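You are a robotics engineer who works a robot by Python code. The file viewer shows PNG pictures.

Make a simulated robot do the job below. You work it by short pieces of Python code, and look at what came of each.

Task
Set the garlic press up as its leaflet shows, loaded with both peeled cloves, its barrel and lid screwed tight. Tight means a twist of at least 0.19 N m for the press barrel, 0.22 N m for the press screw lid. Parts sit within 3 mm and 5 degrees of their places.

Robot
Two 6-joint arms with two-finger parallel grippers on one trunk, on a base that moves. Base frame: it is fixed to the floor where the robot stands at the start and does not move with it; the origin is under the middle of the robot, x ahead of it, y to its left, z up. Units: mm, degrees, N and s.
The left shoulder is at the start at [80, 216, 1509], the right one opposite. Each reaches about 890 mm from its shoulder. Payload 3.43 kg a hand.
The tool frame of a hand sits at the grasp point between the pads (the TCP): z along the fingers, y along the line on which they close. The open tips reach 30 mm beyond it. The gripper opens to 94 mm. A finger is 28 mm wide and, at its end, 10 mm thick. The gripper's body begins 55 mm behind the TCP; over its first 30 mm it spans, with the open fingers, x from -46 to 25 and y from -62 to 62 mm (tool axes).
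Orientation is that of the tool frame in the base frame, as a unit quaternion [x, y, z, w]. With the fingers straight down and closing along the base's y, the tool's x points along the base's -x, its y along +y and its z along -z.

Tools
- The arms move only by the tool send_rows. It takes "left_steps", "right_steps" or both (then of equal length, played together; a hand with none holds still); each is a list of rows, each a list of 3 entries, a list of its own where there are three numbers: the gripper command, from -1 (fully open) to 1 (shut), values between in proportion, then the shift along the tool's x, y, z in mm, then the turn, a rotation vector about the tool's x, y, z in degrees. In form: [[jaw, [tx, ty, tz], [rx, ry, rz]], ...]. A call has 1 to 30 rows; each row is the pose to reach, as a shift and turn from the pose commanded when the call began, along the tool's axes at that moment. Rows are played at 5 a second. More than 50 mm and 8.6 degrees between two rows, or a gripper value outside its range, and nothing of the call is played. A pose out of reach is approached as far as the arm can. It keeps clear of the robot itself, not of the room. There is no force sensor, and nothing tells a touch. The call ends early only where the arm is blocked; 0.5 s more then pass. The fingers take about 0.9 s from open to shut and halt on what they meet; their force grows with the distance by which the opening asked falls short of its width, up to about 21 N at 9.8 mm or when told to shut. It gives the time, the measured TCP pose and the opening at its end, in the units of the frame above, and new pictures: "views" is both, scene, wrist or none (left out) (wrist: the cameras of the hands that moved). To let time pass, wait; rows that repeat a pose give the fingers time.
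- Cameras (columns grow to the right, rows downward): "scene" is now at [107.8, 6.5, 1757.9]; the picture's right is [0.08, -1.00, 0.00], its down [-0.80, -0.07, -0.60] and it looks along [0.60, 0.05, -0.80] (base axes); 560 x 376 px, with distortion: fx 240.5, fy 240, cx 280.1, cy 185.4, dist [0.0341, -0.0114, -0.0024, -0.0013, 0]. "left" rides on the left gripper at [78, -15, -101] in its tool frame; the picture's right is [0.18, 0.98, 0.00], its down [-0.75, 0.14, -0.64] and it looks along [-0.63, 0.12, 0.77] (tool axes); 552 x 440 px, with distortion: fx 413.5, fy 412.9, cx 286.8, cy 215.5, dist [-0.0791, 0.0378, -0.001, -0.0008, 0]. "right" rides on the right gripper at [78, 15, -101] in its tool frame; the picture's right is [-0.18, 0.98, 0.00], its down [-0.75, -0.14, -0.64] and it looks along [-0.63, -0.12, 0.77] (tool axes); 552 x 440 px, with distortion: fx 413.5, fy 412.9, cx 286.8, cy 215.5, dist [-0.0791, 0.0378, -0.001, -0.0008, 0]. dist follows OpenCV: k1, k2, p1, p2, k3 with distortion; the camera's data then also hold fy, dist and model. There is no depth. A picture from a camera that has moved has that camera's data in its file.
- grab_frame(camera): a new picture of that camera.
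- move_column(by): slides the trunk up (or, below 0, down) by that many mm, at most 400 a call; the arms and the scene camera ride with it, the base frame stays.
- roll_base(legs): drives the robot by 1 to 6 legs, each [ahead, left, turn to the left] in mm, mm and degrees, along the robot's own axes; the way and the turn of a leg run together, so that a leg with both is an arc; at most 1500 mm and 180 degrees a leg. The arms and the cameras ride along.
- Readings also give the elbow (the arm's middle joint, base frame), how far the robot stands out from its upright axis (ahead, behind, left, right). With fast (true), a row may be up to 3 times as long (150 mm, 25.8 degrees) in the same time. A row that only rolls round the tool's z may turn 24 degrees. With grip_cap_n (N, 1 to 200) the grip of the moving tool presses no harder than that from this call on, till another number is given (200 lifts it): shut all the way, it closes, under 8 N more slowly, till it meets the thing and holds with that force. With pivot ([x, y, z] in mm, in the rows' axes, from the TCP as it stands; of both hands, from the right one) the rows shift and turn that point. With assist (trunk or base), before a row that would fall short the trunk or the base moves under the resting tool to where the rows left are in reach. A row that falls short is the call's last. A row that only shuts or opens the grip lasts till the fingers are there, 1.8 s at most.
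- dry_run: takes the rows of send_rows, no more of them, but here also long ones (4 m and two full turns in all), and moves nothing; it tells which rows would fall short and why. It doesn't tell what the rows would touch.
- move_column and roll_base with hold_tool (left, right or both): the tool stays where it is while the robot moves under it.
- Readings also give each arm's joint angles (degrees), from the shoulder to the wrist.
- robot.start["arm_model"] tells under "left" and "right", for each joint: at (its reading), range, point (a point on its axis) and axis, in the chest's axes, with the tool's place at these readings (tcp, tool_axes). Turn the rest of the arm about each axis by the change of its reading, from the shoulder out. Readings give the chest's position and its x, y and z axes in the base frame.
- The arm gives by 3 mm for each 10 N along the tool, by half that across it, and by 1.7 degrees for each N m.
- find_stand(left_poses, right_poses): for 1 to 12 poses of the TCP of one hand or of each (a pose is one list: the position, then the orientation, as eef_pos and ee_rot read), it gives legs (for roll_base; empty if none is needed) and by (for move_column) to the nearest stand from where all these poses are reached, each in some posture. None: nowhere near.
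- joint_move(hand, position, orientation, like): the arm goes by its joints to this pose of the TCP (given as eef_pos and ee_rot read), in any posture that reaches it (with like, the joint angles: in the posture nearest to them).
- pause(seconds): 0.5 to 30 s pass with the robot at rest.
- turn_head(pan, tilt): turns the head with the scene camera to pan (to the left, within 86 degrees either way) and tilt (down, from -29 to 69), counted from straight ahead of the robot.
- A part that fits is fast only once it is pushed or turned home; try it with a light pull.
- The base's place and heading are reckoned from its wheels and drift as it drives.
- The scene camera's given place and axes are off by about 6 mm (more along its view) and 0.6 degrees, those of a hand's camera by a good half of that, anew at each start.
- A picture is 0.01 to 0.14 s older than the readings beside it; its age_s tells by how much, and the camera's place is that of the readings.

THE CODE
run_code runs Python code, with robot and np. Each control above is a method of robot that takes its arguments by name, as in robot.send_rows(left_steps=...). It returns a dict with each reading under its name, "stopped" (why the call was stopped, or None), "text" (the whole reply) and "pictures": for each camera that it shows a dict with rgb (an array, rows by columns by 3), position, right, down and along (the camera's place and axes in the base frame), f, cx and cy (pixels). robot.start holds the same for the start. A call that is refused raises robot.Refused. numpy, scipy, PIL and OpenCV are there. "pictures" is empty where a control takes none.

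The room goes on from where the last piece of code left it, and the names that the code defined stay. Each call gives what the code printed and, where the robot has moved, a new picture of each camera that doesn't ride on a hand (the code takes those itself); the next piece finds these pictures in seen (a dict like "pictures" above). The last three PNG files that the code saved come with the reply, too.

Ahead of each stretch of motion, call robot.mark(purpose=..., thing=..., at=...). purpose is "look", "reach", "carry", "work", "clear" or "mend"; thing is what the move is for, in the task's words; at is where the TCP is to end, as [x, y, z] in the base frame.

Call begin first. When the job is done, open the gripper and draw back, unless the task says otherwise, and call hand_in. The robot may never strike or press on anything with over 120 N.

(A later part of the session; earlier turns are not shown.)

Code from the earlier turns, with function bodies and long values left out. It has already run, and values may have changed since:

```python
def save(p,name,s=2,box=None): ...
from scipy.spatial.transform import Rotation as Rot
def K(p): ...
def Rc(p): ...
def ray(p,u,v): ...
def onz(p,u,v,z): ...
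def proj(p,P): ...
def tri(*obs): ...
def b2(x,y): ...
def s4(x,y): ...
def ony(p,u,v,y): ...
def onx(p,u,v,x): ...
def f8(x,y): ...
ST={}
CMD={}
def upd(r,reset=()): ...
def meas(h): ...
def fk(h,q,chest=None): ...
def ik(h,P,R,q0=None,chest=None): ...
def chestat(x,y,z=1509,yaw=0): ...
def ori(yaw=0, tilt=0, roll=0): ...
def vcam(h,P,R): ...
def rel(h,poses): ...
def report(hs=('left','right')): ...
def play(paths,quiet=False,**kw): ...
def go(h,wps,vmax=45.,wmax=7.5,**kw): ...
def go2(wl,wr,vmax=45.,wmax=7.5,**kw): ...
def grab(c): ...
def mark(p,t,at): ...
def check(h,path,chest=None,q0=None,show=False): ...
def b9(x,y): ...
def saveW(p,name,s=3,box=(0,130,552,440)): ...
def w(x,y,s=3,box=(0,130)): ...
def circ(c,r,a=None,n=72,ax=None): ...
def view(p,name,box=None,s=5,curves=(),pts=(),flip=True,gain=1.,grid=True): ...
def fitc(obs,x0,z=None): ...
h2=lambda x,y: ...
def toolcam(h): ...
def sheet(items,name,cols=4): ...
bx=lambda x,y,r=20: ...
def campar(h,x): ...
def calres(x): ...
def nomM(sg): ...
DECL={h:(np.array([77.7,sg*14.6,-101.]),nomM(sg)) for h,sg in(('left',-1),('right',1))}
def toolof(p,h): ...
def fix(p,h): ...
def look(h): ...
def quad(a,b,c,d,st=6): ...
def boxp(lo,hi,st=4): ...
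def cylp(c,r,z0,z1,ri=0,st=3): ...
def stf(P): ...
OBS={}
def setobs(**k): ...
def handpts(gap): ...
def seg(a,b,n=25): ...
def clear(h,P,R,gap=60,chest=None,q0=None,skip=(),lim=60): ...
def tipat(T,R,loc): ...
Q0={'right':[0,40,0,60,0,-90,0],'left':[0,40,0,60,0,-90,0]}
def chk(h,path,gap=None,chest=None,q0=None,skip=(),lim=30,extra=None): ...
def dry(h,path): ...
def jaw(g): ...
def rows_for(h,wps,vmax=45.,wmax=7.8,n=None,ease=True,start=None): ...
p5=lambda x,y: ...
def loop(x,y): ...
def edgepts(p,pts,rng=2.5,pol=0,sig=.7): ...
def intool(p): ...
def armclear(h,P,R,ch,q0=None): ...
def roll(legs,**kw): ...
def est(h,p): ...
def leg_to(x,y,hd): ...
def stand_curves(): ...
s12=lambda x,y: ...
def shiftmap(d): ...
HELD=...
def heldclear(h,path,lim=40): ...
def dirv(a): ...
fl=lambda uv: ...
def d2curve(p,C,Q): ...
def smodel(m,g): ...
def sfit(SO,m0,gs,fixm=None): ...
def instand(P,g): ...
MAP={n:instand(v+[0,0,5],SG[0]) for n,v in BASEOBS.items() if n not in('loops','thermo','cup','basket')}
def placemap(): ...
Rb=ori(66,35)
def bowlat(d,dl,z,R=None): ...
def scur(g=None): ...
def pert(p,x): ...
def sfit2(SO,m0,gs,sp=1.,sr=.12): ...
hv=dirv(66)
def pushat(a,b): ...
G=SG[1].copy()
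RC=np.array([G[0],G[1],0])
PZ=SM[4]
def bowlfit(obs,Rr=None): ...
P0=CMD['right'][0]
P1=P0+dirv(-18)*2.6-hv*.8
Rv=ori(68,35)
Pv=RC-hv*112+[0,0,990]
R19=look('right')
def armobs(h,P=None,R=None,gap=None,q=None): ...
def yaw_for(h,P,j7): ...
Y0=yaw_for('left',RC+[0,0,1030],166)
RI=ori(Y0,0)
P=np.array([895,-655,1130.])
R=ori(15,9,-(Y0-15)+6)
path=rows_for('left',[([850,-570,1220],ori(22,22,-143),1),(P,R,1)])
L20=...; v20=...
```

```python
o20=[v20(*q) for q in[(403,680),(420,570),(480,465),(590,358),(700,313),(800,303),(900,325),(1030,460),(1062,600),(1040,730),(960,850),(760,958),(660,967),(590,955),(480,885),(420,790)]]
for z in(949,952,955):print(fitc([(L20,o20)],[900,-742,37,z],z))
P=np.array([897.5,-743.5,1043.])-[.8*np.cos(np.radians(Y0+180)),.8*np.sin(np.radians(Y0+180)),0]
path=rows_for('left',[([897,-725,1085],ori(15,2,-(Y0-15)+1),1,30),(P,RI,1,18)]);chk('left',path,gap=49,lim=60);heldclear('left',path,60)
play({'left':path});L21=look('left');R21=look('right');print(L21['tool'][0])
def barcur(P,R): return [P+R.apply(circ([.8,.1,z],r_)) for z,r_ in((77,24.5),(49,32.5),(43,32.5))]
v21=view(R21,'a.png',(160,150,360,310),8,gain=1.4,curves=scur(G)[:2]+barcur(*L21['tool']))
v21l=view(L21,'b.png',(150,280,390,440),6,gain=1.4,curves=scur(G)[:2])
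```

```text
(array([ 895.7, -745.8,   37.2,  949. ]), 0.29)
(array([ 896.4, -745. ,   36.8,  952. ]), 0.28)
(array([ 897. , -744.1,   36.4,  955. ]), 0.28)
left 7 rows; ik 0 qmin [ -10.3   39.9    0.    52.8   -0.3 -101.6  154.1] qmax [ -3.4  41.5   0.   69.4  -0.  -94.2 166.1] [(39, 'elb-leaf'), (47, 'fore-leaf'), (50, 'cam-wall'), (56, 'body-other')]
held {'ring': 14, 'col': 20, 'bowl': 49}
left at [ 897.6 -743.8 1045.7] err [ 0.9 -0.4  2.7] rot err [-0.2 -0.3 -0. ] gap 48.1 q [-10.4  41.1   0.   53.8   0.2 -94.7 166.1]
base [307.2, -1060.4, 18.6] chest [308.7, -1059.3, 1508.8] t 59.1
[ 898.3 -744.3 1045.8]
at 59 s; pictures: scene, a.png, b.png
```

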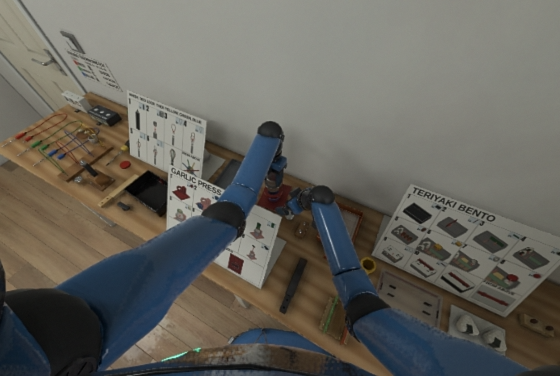

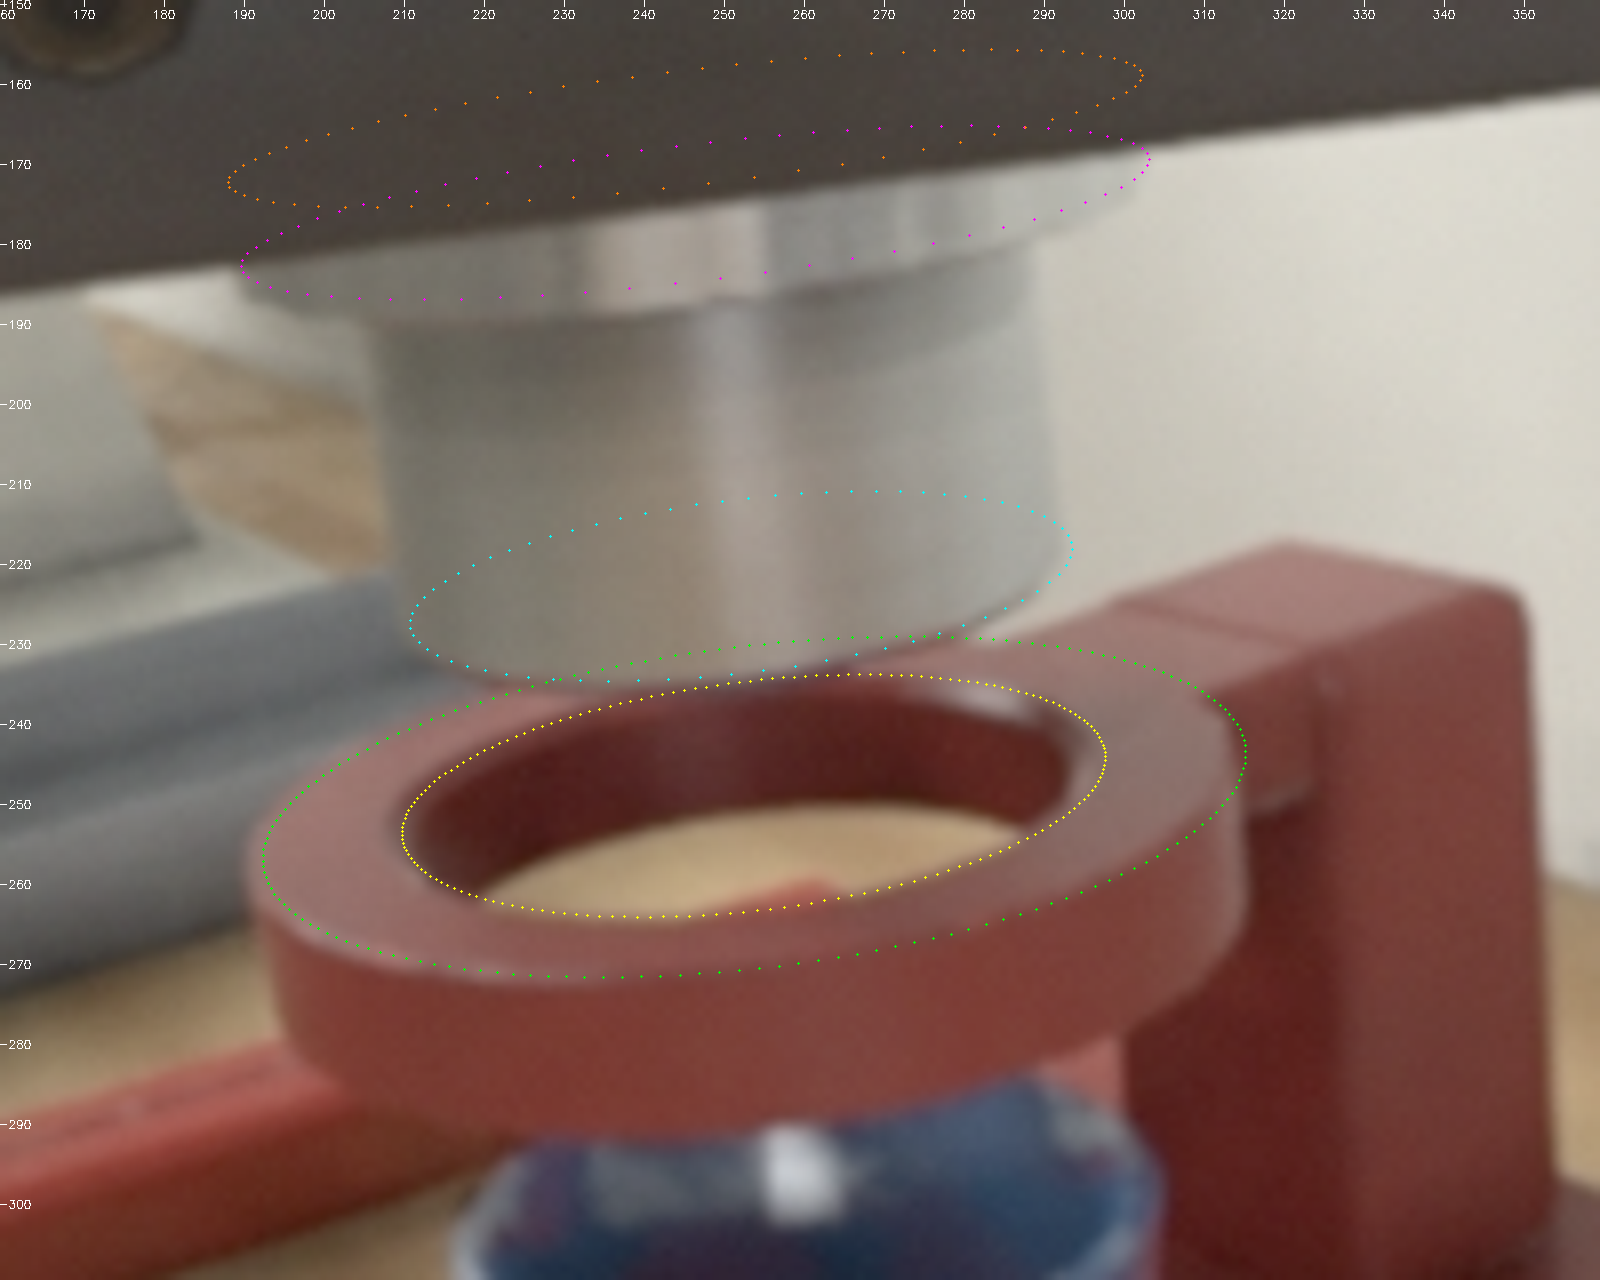

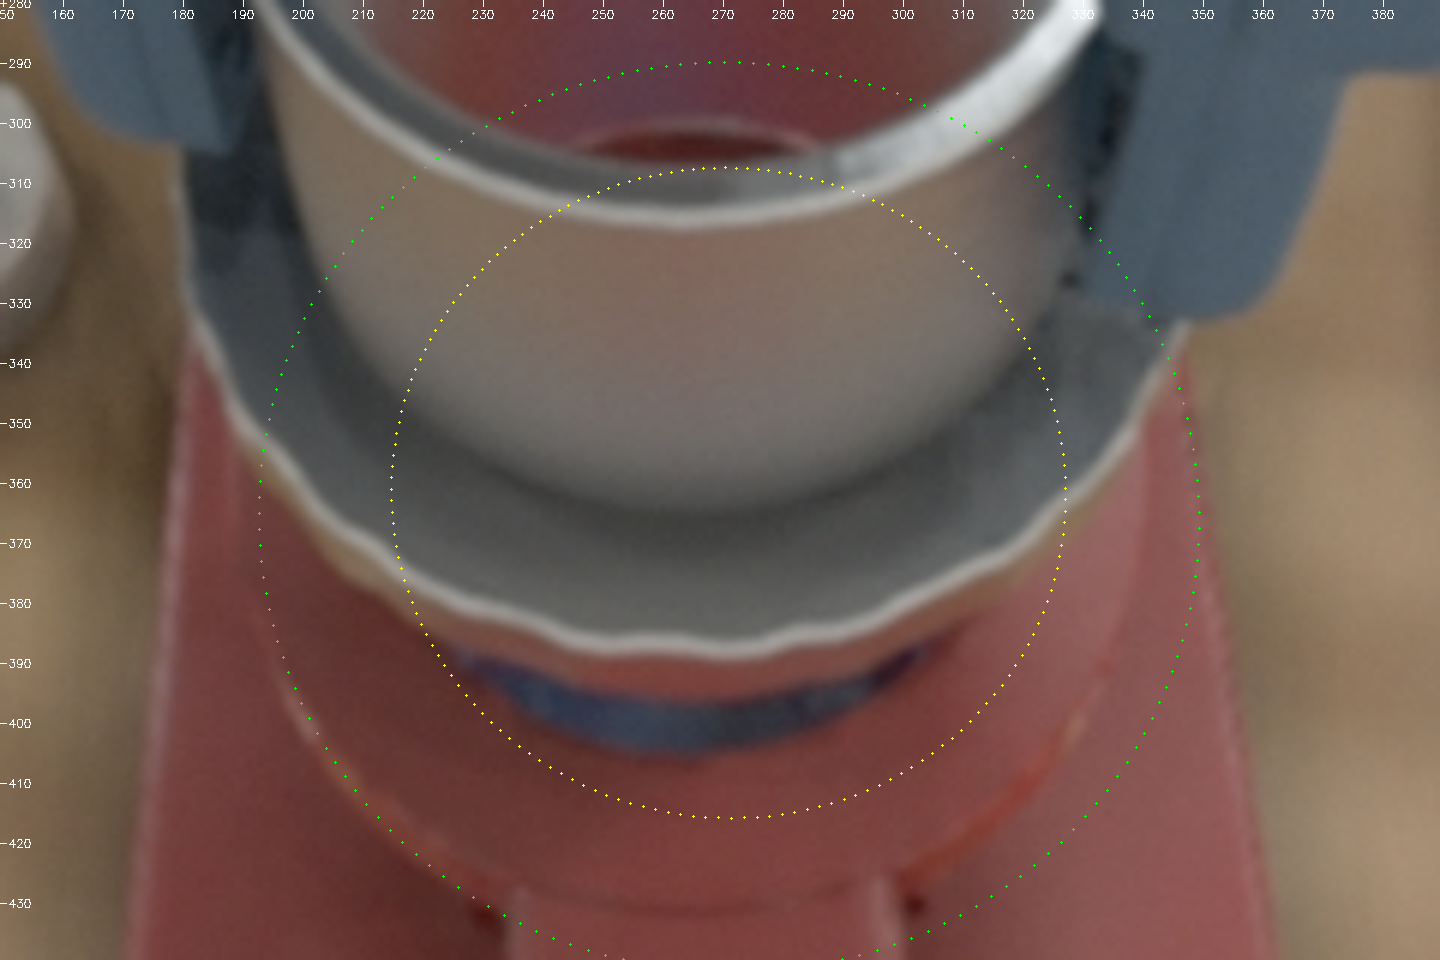

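```python
o21=[v21l(*q) for q in[(243,520),(262,630),(305,730),(400,835),(560,903),(680,912),(800,898),(980,815),(1065,730),(1120,620),(1141,500)]]
Pt,Rt=L21['tool'];bb=Pt+Rt.apply([.8,.1,77]);print('barrel foot by left',bb,'tilt',Rt.apply([0,0,1])*57.3)
for z in(948,951,954):
    c=fitc([(L21,o21)],[900,-742,37,z],z);print(c,'offset',c[0][:2]-bb[:2])
bot=[v21(*q) for q in[(405,625),(440,668),(520,687),(640,692),(780,678),(900,653),(1000,615),(1058,562)]]
ro=[v21(*q) for q in[(250,860),(275,805),(380,738),(300,930),(420,975),(560,985),(760,972),(960,935),(1130,872),(1225,800)]]
rr=fitc([(R21,ro)],[900,-742,37,952],951.8);print('ring by right',rr)
for z in(965,967,969,971):
    c=fitc([(R21,bot)],[900,-742,24,z],z);d=rr[0][:2]-c[0][:2];print(c,'offset',d,'lateral',d@dirv(158)[:2])
# silhouettes: sideways offset
def side(p,a,b):
    n=[np.arctan2(*ray(p,*q)[1][[1,0]]) for q in(a,b)];return np.degrees(np.mean(n)),np.degrees(n[0]-n[1])/2
print(side(R21,v21(388,520),v21(1055,470)),side(R21,v21(268,960),v21(1249,880)), R21['position'])
```

```text
barrel foot by left [ 899.3 -744.9  968.9] tilt [  0.1  -0.3 -57.3]
(array([ 896.1, -745.5,   36.9,  948. ]), 0.41) offset [-3.2 -0.7]
(array([ 897.3, -745.4,   36.4,  951. ]), 0.4) offset [-2.  -0.5]
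(array([ 898.5, -745.2,   35.8,  954. ]), 0.39) offset [-0.7 -0.4]
ring by right (array([ 898.7, -742.1,   37.6,  951.8]), 0.25)
(array([ 903.6, -734.4,   25.3,  965. ]), 0.12) offset [-4.9 -7.7] lateral 1.6749223438823218
(array([ 900.3, -740.9,   24.6,  967. ]), 0.11) offset [-1.6 -1.2] lateral 1.0177020075084717
(array([ 897. , -747.4,   23.8,  969. ]), 0.11) offset [1.8 5.3] lateral 0.3604824124294499
(array([ 893.6, -753.9,   23.1,  971. ]), 0.11) offset [ 5.1 11.8] lateral -0.2967366635968123
(np.float64(62.76320265377138), np.float64(5.934397272323415)) (np.float64(62.985654539071426), np.float64(9.025416539979771)) [ 790.9 -954.  1032.7]
at 59 s; pictures: none, as the robot has not moved
```

```python
PI=CMD['left'][0]+[-1.6,-.5,0]
def atz(P,z): return np.array([P[0],P[1],z])
path=rows_for('left',[(atz(PI,1034),RI,1,6),(atz(PI,1012),RI,1,6)],ease=False)
mark('carry','press barrel',atz(PI,1000));play({'left':path});L22=look('left');R22=look('right');print(L22['tool'][0])
pk=sheet([(R22,(170,190,340,330),5,scur(G)[:1]+barcur(*L22['tool'])),(L22,(180,300,350,440),5)],'a.png',2)
```

```text
left at [ 895.  -744.9 1013.5] err [-0.1 -1.   1.5] rot err [-0.2 -0.2 -0. ] gap 48.1 q [-10.4  41.4   0.   47.7   0.2 -88.9 166.1]
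base [307.2, -1060.4, 18.6] chest [308.6, -1059.6, 1508.8] t 60.5
[ 896.6 -745.6 1013.8]
at 61 s; pictures: scene, a.png
```

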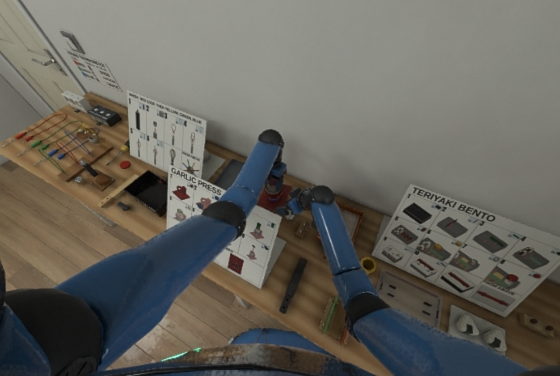

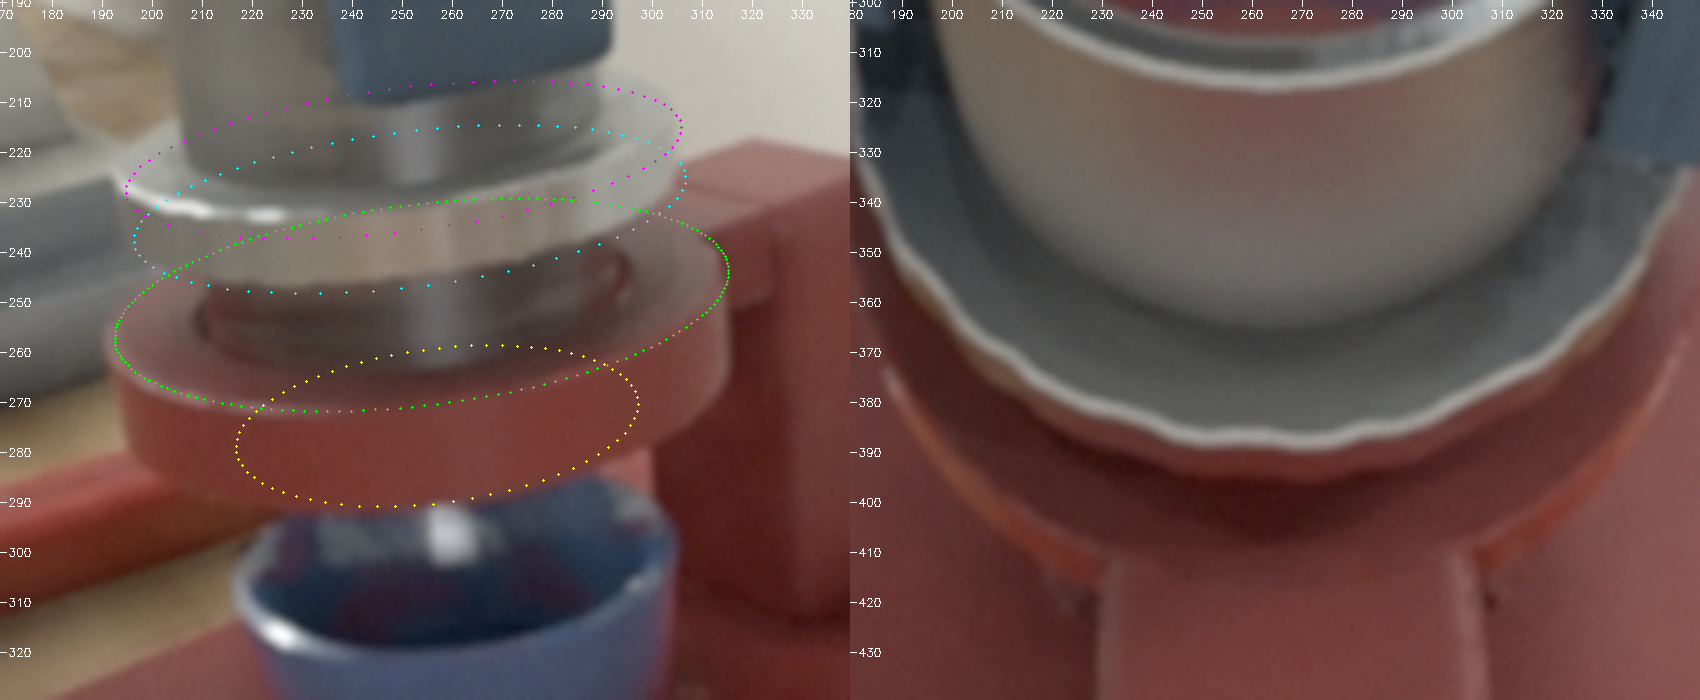

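```python
path=rows_for('left',[(atz(PI,1002),RI,1,4)],ease=False)
play({'left':path});L23=look('left');R23=look('right');print(L23['tool'][0])
pk=sheet([(R23,(170,190,340,330),5,scur(G)[:1]+barcur(*L23['tool'])),(L23,(180,300,350,440),5)],'a.png',2)
```

```text
left at [ 896.3 -745.7 1006.1] err [ 1.2 -1.8  4.1] rot err [-0.2 -0.2 -0. ] gap 48.1 q [-10.4  42.    0.   44.9   0.2 -86.8 166. ]
base [307.2, -1060.4, 18.6] chest [308.5, -1059.8, 1508.9] t 61.3
[ 896.6 -744.9 1004.9]
at 61 s; pictures: scene, a.png
```

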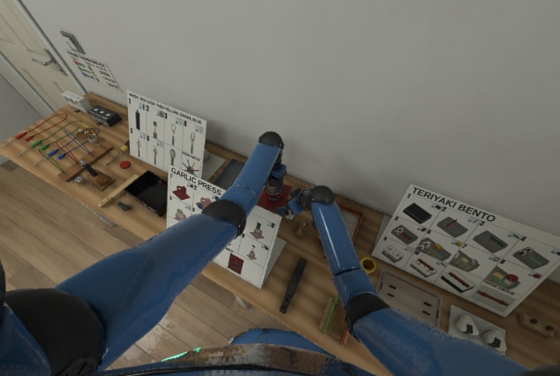

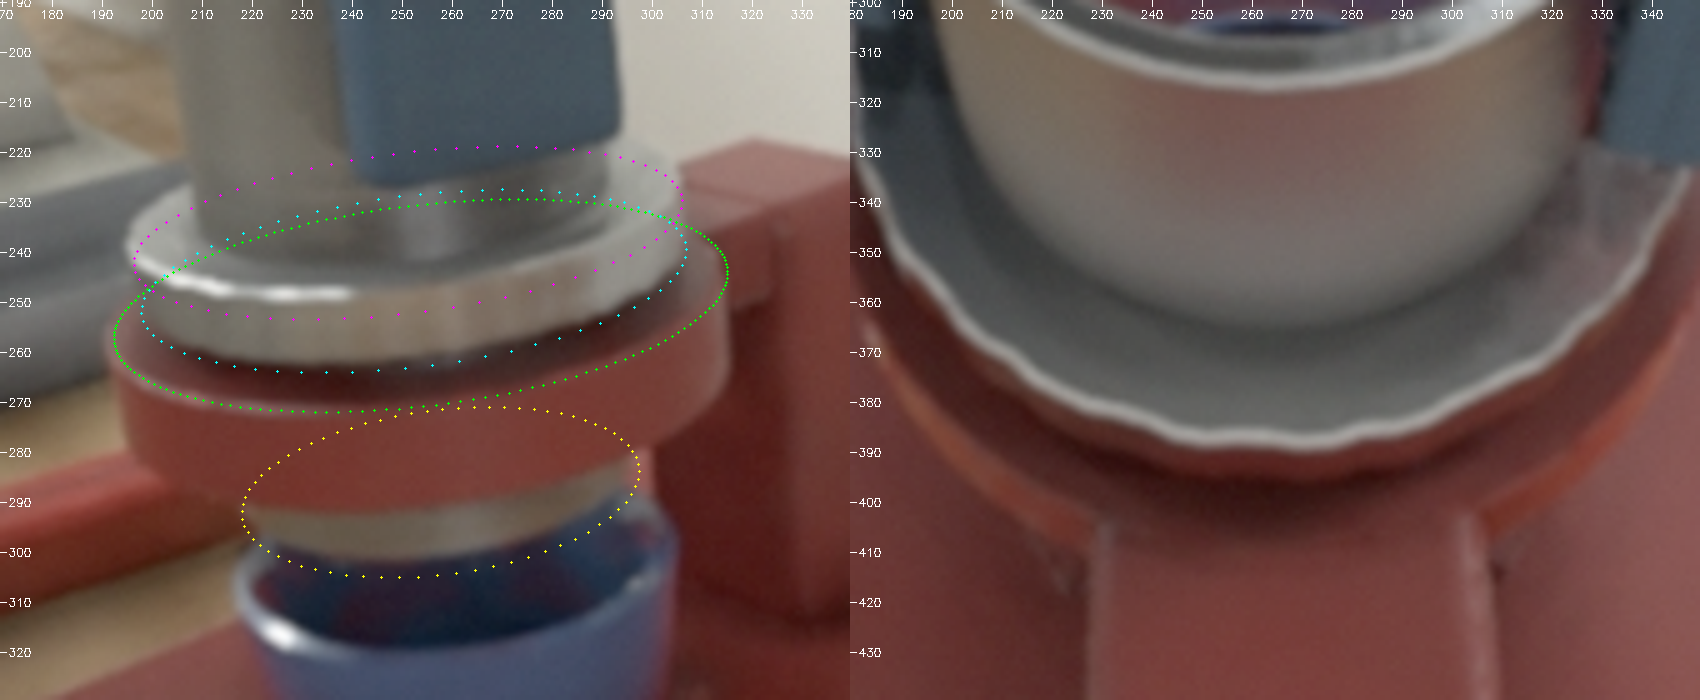

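```python
offR=np.array([-3,-1.5,1.])
Rh=ori(66,35);Ph=tipat(stf([-44,-44,PZ]),Rh,[13.5,0,29.5])
OBS.pop('other');print(Ph,clear('right',Ph,Rh,0,lim=50))
setobs(other=armobs('right',Ph,Rh,0))
def spin(P,R,deg,z0,z1,jw,step=20,piv=(0,0,0)):
    n=int(np.ceil(abs(deg)/step));piv=np.array(piv,float);c=P+R.apply(piv);out=[]
    for i in range(1,n+1):
        R2=R*Rot.from_euler('z',deg*i/n,degrees=True);Q=c-R2.apply(piv);out.append((atz(Q,z0+(z1-z0)*i/n),R2,jw))
    return out
sw=spin(PI,RI,330,1003,1000,1,10);chk('left',sw,gap=49,lim=50);chk('left',sw,gap=66,lim=50)
setobs(other=armobs('left'))
path=rows_for('right',[(Ph-hv*16+[0,0,40]-offR,Rh,1,30),(Ph+[0,0,6]-offR,Rh,1,14)]);chk('right',path,lim=40)
```

```text
[ 859.2 -796.4  921.2] (array([-24.3,  25.6,   0. ,  51.1,  18.3, -45.4, -32.2]), 0.0, [(1, 'fing-plate'), (9, 'fing-table'), (10, 'fing-bowl'), (14, 'cam-block'), (18, 'fing-piston'), (21, 'fing-ring'), (37, 'body-piston'), (46, 'body-ring')])
left 33 rows; ik 0 qmin [ -10.3   42.6    0.    42.4    0.   -85.9 -163.9] qmax [-10.2  42.8   0.   43.3   0.  -85.2 156.1] [(16, 'fing-other'), (18, 'fing-ring'), (19, 'fing-col'), (22, 'body-other'), (23, 'cam-other'), (31, 'fore-leaf'), (32, 'elb-leaf')]
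left 33 rows; ik 0 qmin [ -10.3   42.6    0.    42.4    0.   -85.9 -163.9] qmax [-10.2  42.8   0.   43.3   0.  -85.2 156.1] [(8, 'fing-other'), (18, 'fing-ring'), (19, 'fing-col'), (22, 'body-other'), (23, 'cam-other'), (31, 'fore-leaf'), (32, 'elb-leaf')]
right 6 rows; ik 0 qmin [-24.3  17.9   0.   51.5  16.6 -61.  -32.1] qmax [-21.3  25.9   0.   73.9  18.2 -46.1 -29.8] [(4, 'fing-plate'), (8, 'fing-bowl'), (11, 'fing-ring'), (13, 'body-other'), (14, 'fing-table'), (19, 'cam-block'), (23, 'fing-piston'), (26, 'fing-other'), (33, 'neck-other')]
at 61 s; pictures: none, as the robot has not moved
```

```python
for hd,th,ab in[(66,35,(-47,-47)),(60,38,(-47,-47)),(58,40,(-47,-47)),(62,40,(-47,-47)),(56,38,(-48,-47))]:
    Rh=ori(hd,th);Ph=tipat(stf([*ab,PZ]),Rh,[13.5,0,29.5])
    OBS.pop('other',None);print(hd,th,clear('right',Ph,Rh,0,lim=42)[2])
    setobs(other=armobs('right',Ph,Rh,0));chk('left',sw[::2],gap=62,lim=50,skip=('ring','col','leaf','bowl','wall'))
```

```text
66 35 [(0, 'fing-plate'), (9, 'fing-table'), (14, 'cam-block'), (14, 'fing-piston'), (15, 'fing-bowl'), (24, 'fing-ring'), (38, 'body-piston')]
left 17 rows; ik 0 qmin [ -10.3   42.6    0.    42.4    0.   -85.9 -163.9] qmax [-10.2  42.8   0.   43.3   0.  -85.2 156.1] [(14, 'fing-other'), (25, 'body-other'), (26, 'cam-other')]
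60 38 [(1, 'fing-plate'), (8, 'cam-block'), (9, 'fing-table'), (11, 'fing-piston'), (16, 'fing-bowl'), (27, 'fing-ring'), (36, 'body-piston'), (41, 'body-block')]
left 17 rows; ik 0 qmin [ -10.3   42.6    0.    42.4    0.   -85.9 -163.9] qmax [-10.2  42.8   0.   43.3   0.  -85.2 156.1] [(20, 'fing-other'), (32, 'cam-other'), (33, 'body-other')]
58 40 [(1, 'fing-plate'), (5, 'cam-block'), (9, 'fing-table'), (10, 'fing-piston'), (17, 'fing-bowl'), (28, 'fing-ring'), (35, 'body-piston'), (37, 'body-block'), (40, 'cam-table')]
left 17 rows; ik 0 qmin [ -10.3   42.6    0.    42.4    0.   -85.9 -163.9] qmax [-10.2  42.8   0.   43.3   0.  -85.2 156.1] [(24, 'fing-other'), (36, 'cam-other'), (38, 'body-other')]
62 40 [(1, 'fing-plate'), (3, 'cam-block'), (9, 'fing-table'), (10, 'fing-piston'), (17, 'fing-bowl'), (27, 'fing-ring'), (35, 'body-piston'), (40, 'body-block'), (40, 'cam-table')]
left 17 rows; ik 0 qmin [ -10.3   42.6    0.    42.4    0.   -85.9 -163.9] qmax [-10.2  42.8   0.   43.3   0.  -85.2 156.1] [(24, 'fing-other'), (36, 'cam-other'), (38, 'body-other')]
56 38 [(1, 'fing-plate'), (9, 'fing-table'), (10, 'fing-piston'), (11, 'cam-block'), (17, 'fing-bowl'), (28, 'fing-ring'), (37, 'body-piston'), (39, 'body-block')]
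left 17 rows; ik 0 qmin [ -10.3   42.6    0.    42.4    0.   -85.9 -163.9] qmax [-10.2  42.8   0.   43.3   0.  -85.2 156.1] [(21, 'fing-other'), (32, 'cam-other'), (34, 'body-other')]
at 61 s; pictures: none, as the robot has not moved
```

```python
Rh=ori(62,36);Ph=tipat(stf([-46.5,-46.5,PZ+.5]),Rh,[13.5,0,29.5])
setobs(other=armobs('left'))
path=rows_for('right',[(Ph-hv*12+[0,0,38]-offR,Rh,.8,22),(Ph+[0,0,8]-offR,Rh,1,14),(Ph+[0,0,-4]-offR,Rh,1,5)]);chk('right',path,lim=40)
mark('work','garlic press stand',Ph);play({'right':path});R24=look('right');print(R24['tool'][0],Ph)
v24=view(R24,'a.png',(110,150,430,440),4,gain=1.4,curves=scur(G))
```

```text
right 8 rows; ik 0 qmin [-25.   17.4   0.   51.4  13.9 -61.  -30.7] qmax [-21.3  24.6   0.   74.8  17.1 -42.6 -24. ] [(0, 'fing-plate'), (4, 'fing-table'), (8, 'cam-block'), (12, 'fing-bowl'), (12, 'fing-ring'), (13, 'fing-piston'), (18, 'body-other'), (28, 'fing-other'), (32, 'body-piston'), (37, 'neck-other')]
right at [ 857.9 -799.6  924.1] err [-1.5 -1.6  7.5] rot err [ 0.3 -0.   0.1] gap 0.0 q [-24.9  23.4   0.   54.7  15.7 -44.4 -26.5]
base [307.2, -1060.4, 18.6] chest [308.6, -1060.1, 1507.6] t 63.2
[ 859.8 -799.   925.5] [ 856.4 -799.5  921.6]
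at 63 s; pictures: scene, a.png
```

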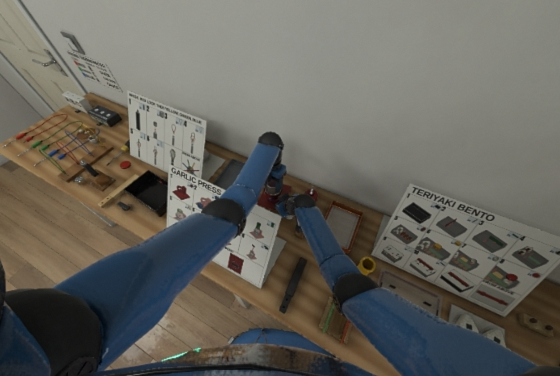

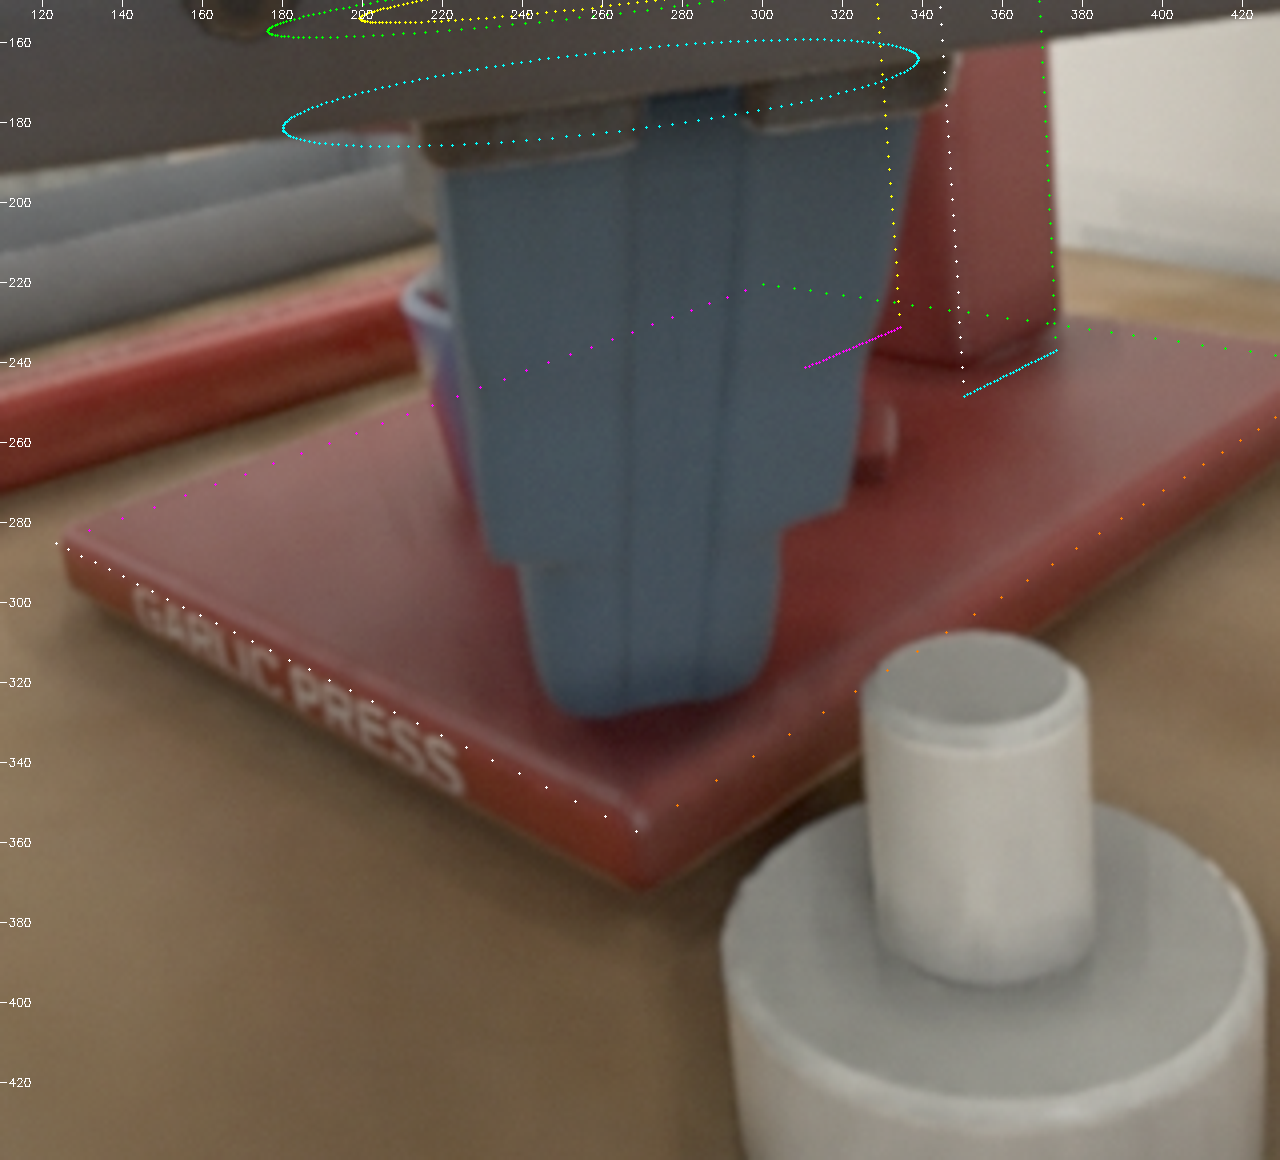

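```python
def twist(h,p):
    Pc,Rq=CMD[h];Rf=fk(h,ST[h+'_joint angles'])
    e=[np.degrees((Rq.inv()*R).as_rotvec())[2] for R in(meas(h)[1],p['tool'][1],Rf[1])]
    Pm=(meas(h)[0]+p['tool'][0]+Rf[0])/3
    print('lag',np.round(e,2).tolist(),'mean',round(float(np.mean(e)),2),'pos',Pm,'err',Pm-Pc,'j7',ST[h+'_joint angles'][6],'gap',ST[h+'_finger_gap']);return np.mean(e)
twist('left',look('left'))
mark('work','press barrel',atz(PI,999))
path=spin(PI,RI,200,1001.5,999.5,1,16,piv=(.8,.1,0))
play({'left':path},fast=True);L25=look('left');R25=look('right');twist('left',L25)
pk=sheet([(R24,(170,160,340,300),5),(R25,(170,160,340,300),5),(L23,(180,300,350,440),5),(L25,(180,300,350,440),5)],'a.png',2)
```

```text
lag [0.05, 0.14, 0.04] mean 0.08 pos [ 895.7 -744.5 1005. ] err [ 0.6 -0.6  3. ] j7 166.0 gap 48.0
left at [ 896.2 -744.6 1003.7] err [-0.4 -0.1  4.2] rot err [-0.  -0.1  0.6] gap 49.0 q [-10.3  42.8   0.   42.9   0.1 -85.7 -33.3]
base [307.1, -1060.4, 18.6] chest [306.9, -1060.5, 1508.5] t 66.1
lag [-0.63, -0.52, -0.58] mean -0.58 pos [ 896.  -744.3 1003.7] err [-0.6  0.2  4.2] j7 -33.3 gap 49.0
at 66 s; pictures: scene, a.png
```

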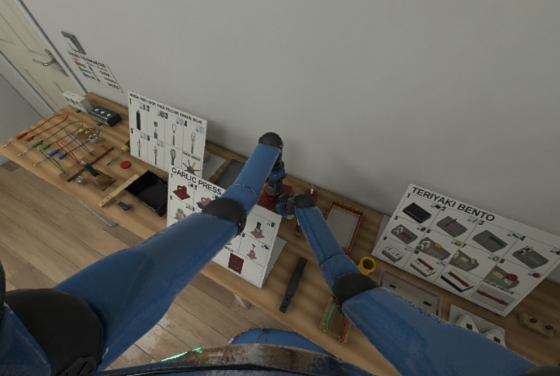

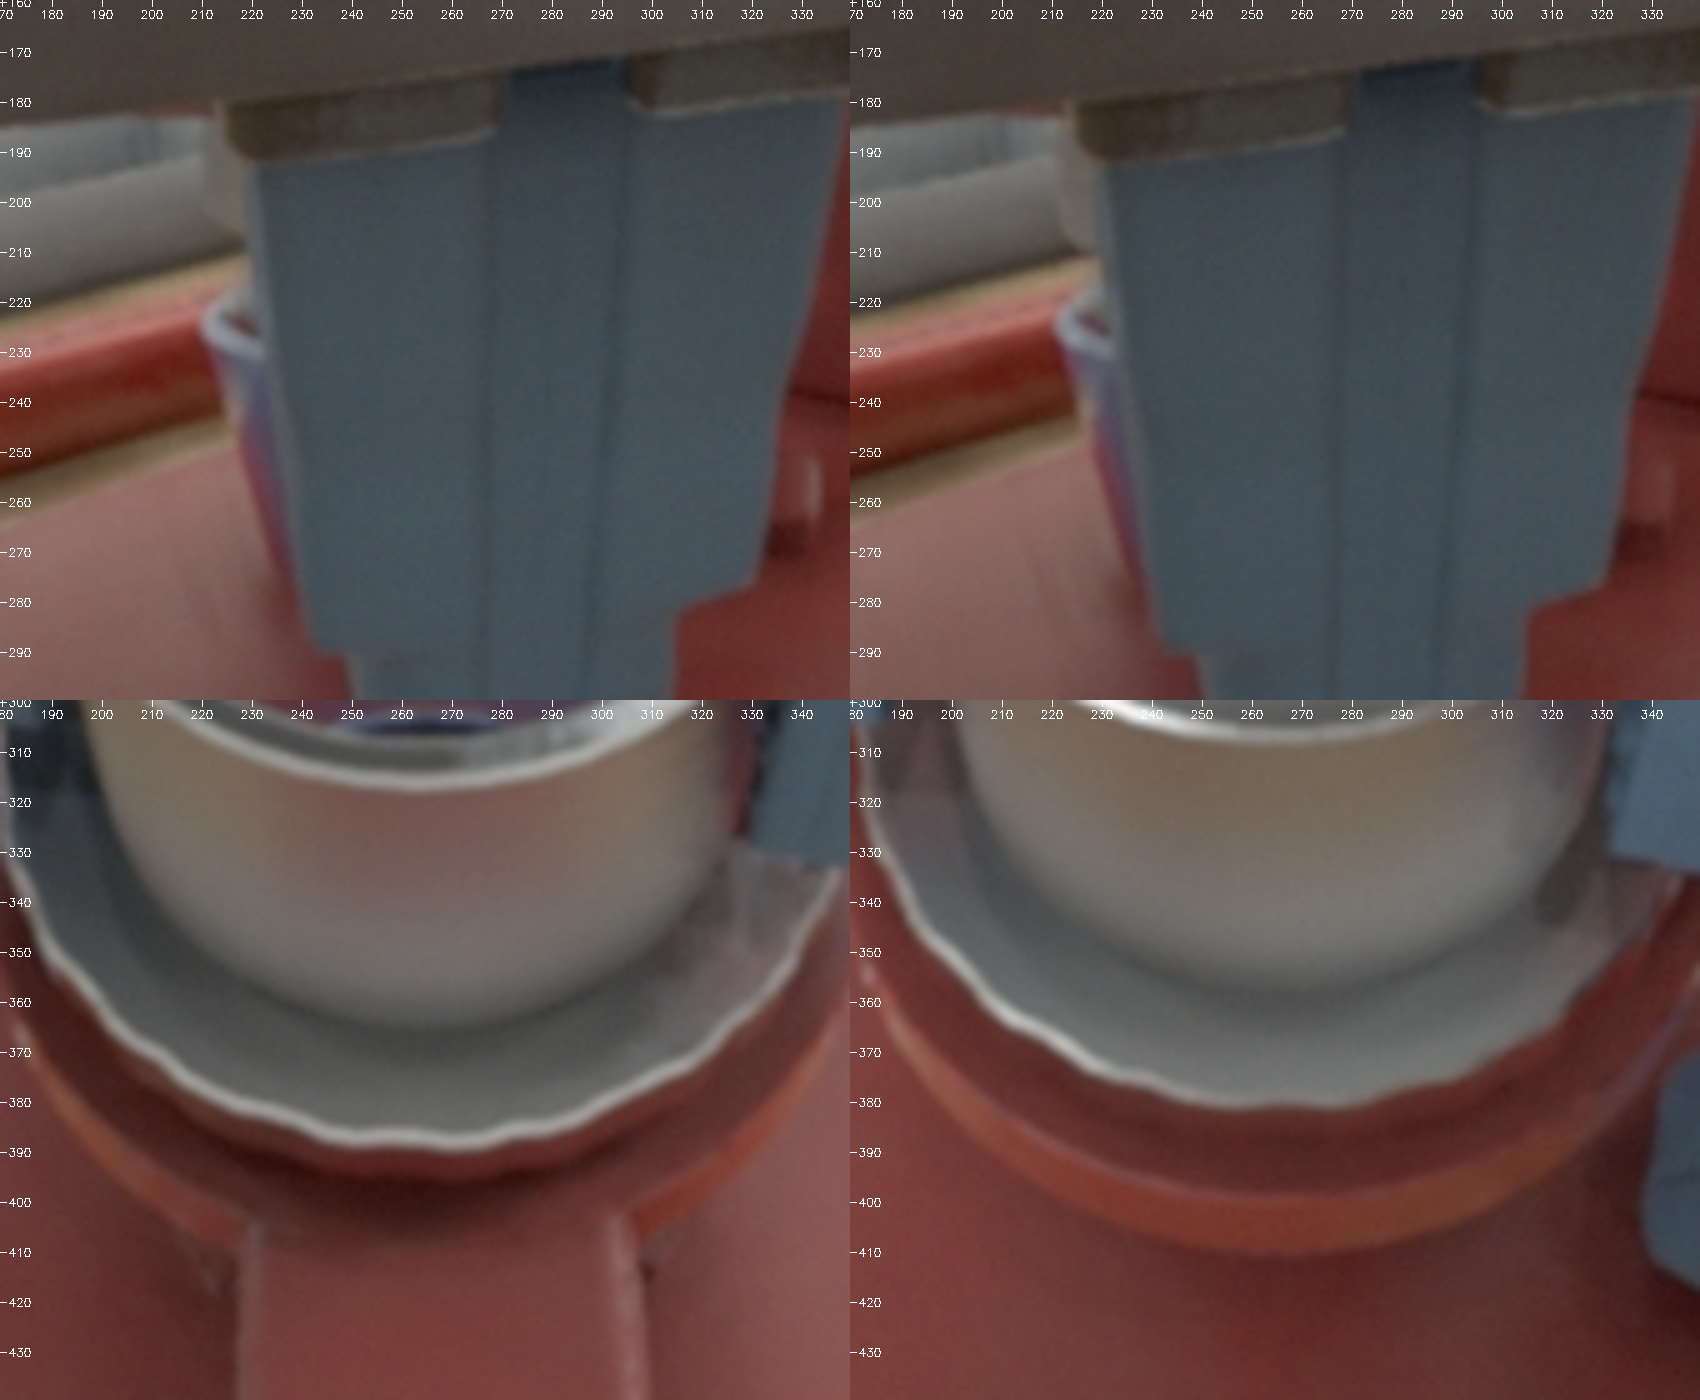

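```python
v25=view(L25,'a.png',(160,160,370,420),6,gain=1.3,curves=[L25['tool'][0]+L25['tool'][1].apply(circ([-2,0,7.2],24.5))])
```

```text
at 66 s; pictures: a.png
```

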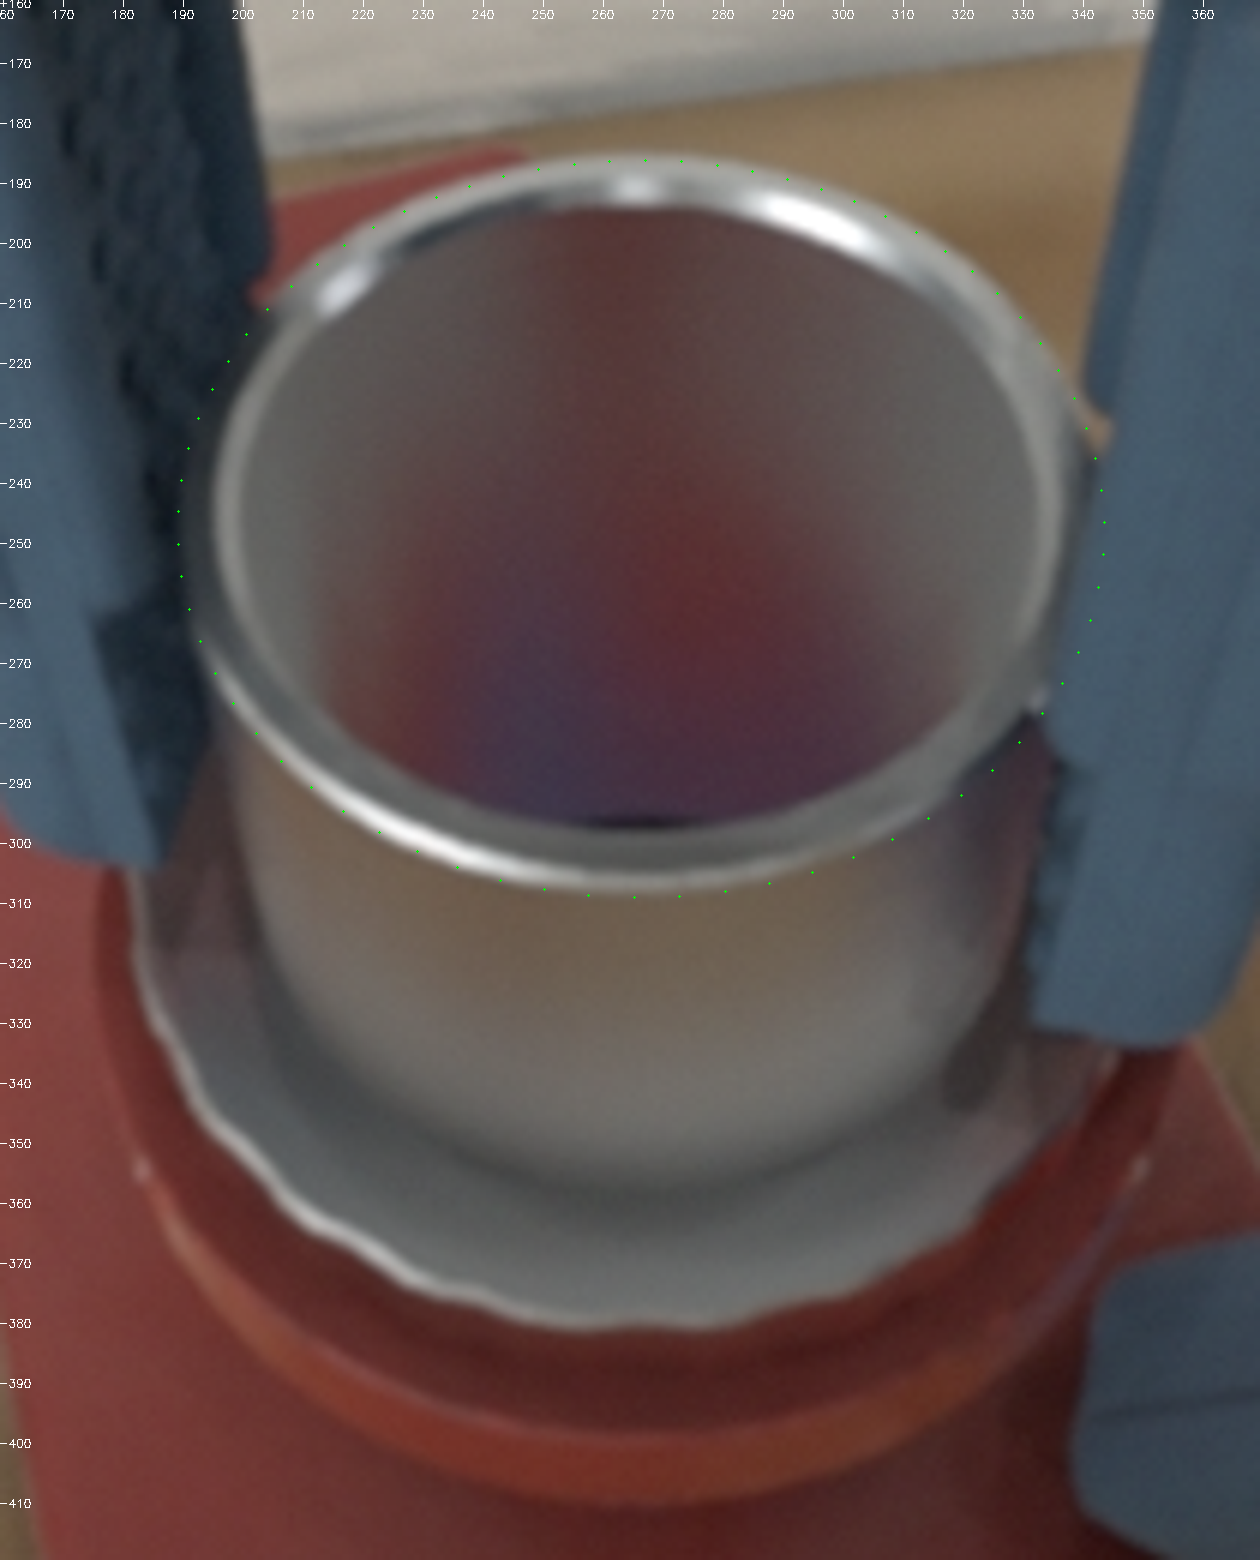

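```python
P,R=CMD['left']
path=spin(P,R,130,P[2]+.5,P[2]-.5,1,15,piv=(-2,-.3,0))
play({'left':path},fast=True);L26=look('left');R26=look('right');twist('left',L26)
pk=sheet([(R25,(190,170,250,240),10),(R26,(190,170,250,240),10),(L25,(180,300,350,440),5),(L26,(180,300,350,440),5)],'a.png',2)
```

```text
left at [ 896.7 -745.3 1003.3] err [-3.5 -0.2  4.3] rot err [ 0.  -0.1  0.4] gap 47.4 q [ -10.5   43.5    0.    41.5    0.   -85.  -163.2]
base [307.2, -1060.3, 18.6] chest [306.6, -1060.5, 1508.5] t 68.5
lag [-0.41, -0.4, -0.47] mean -0.43 pos [ 897.6 -745.9 1003.8] err [-2.5 -0.8  4.8] j7 -163.2 gap 47.4
at 69 s; pictures: scene, a.png
```

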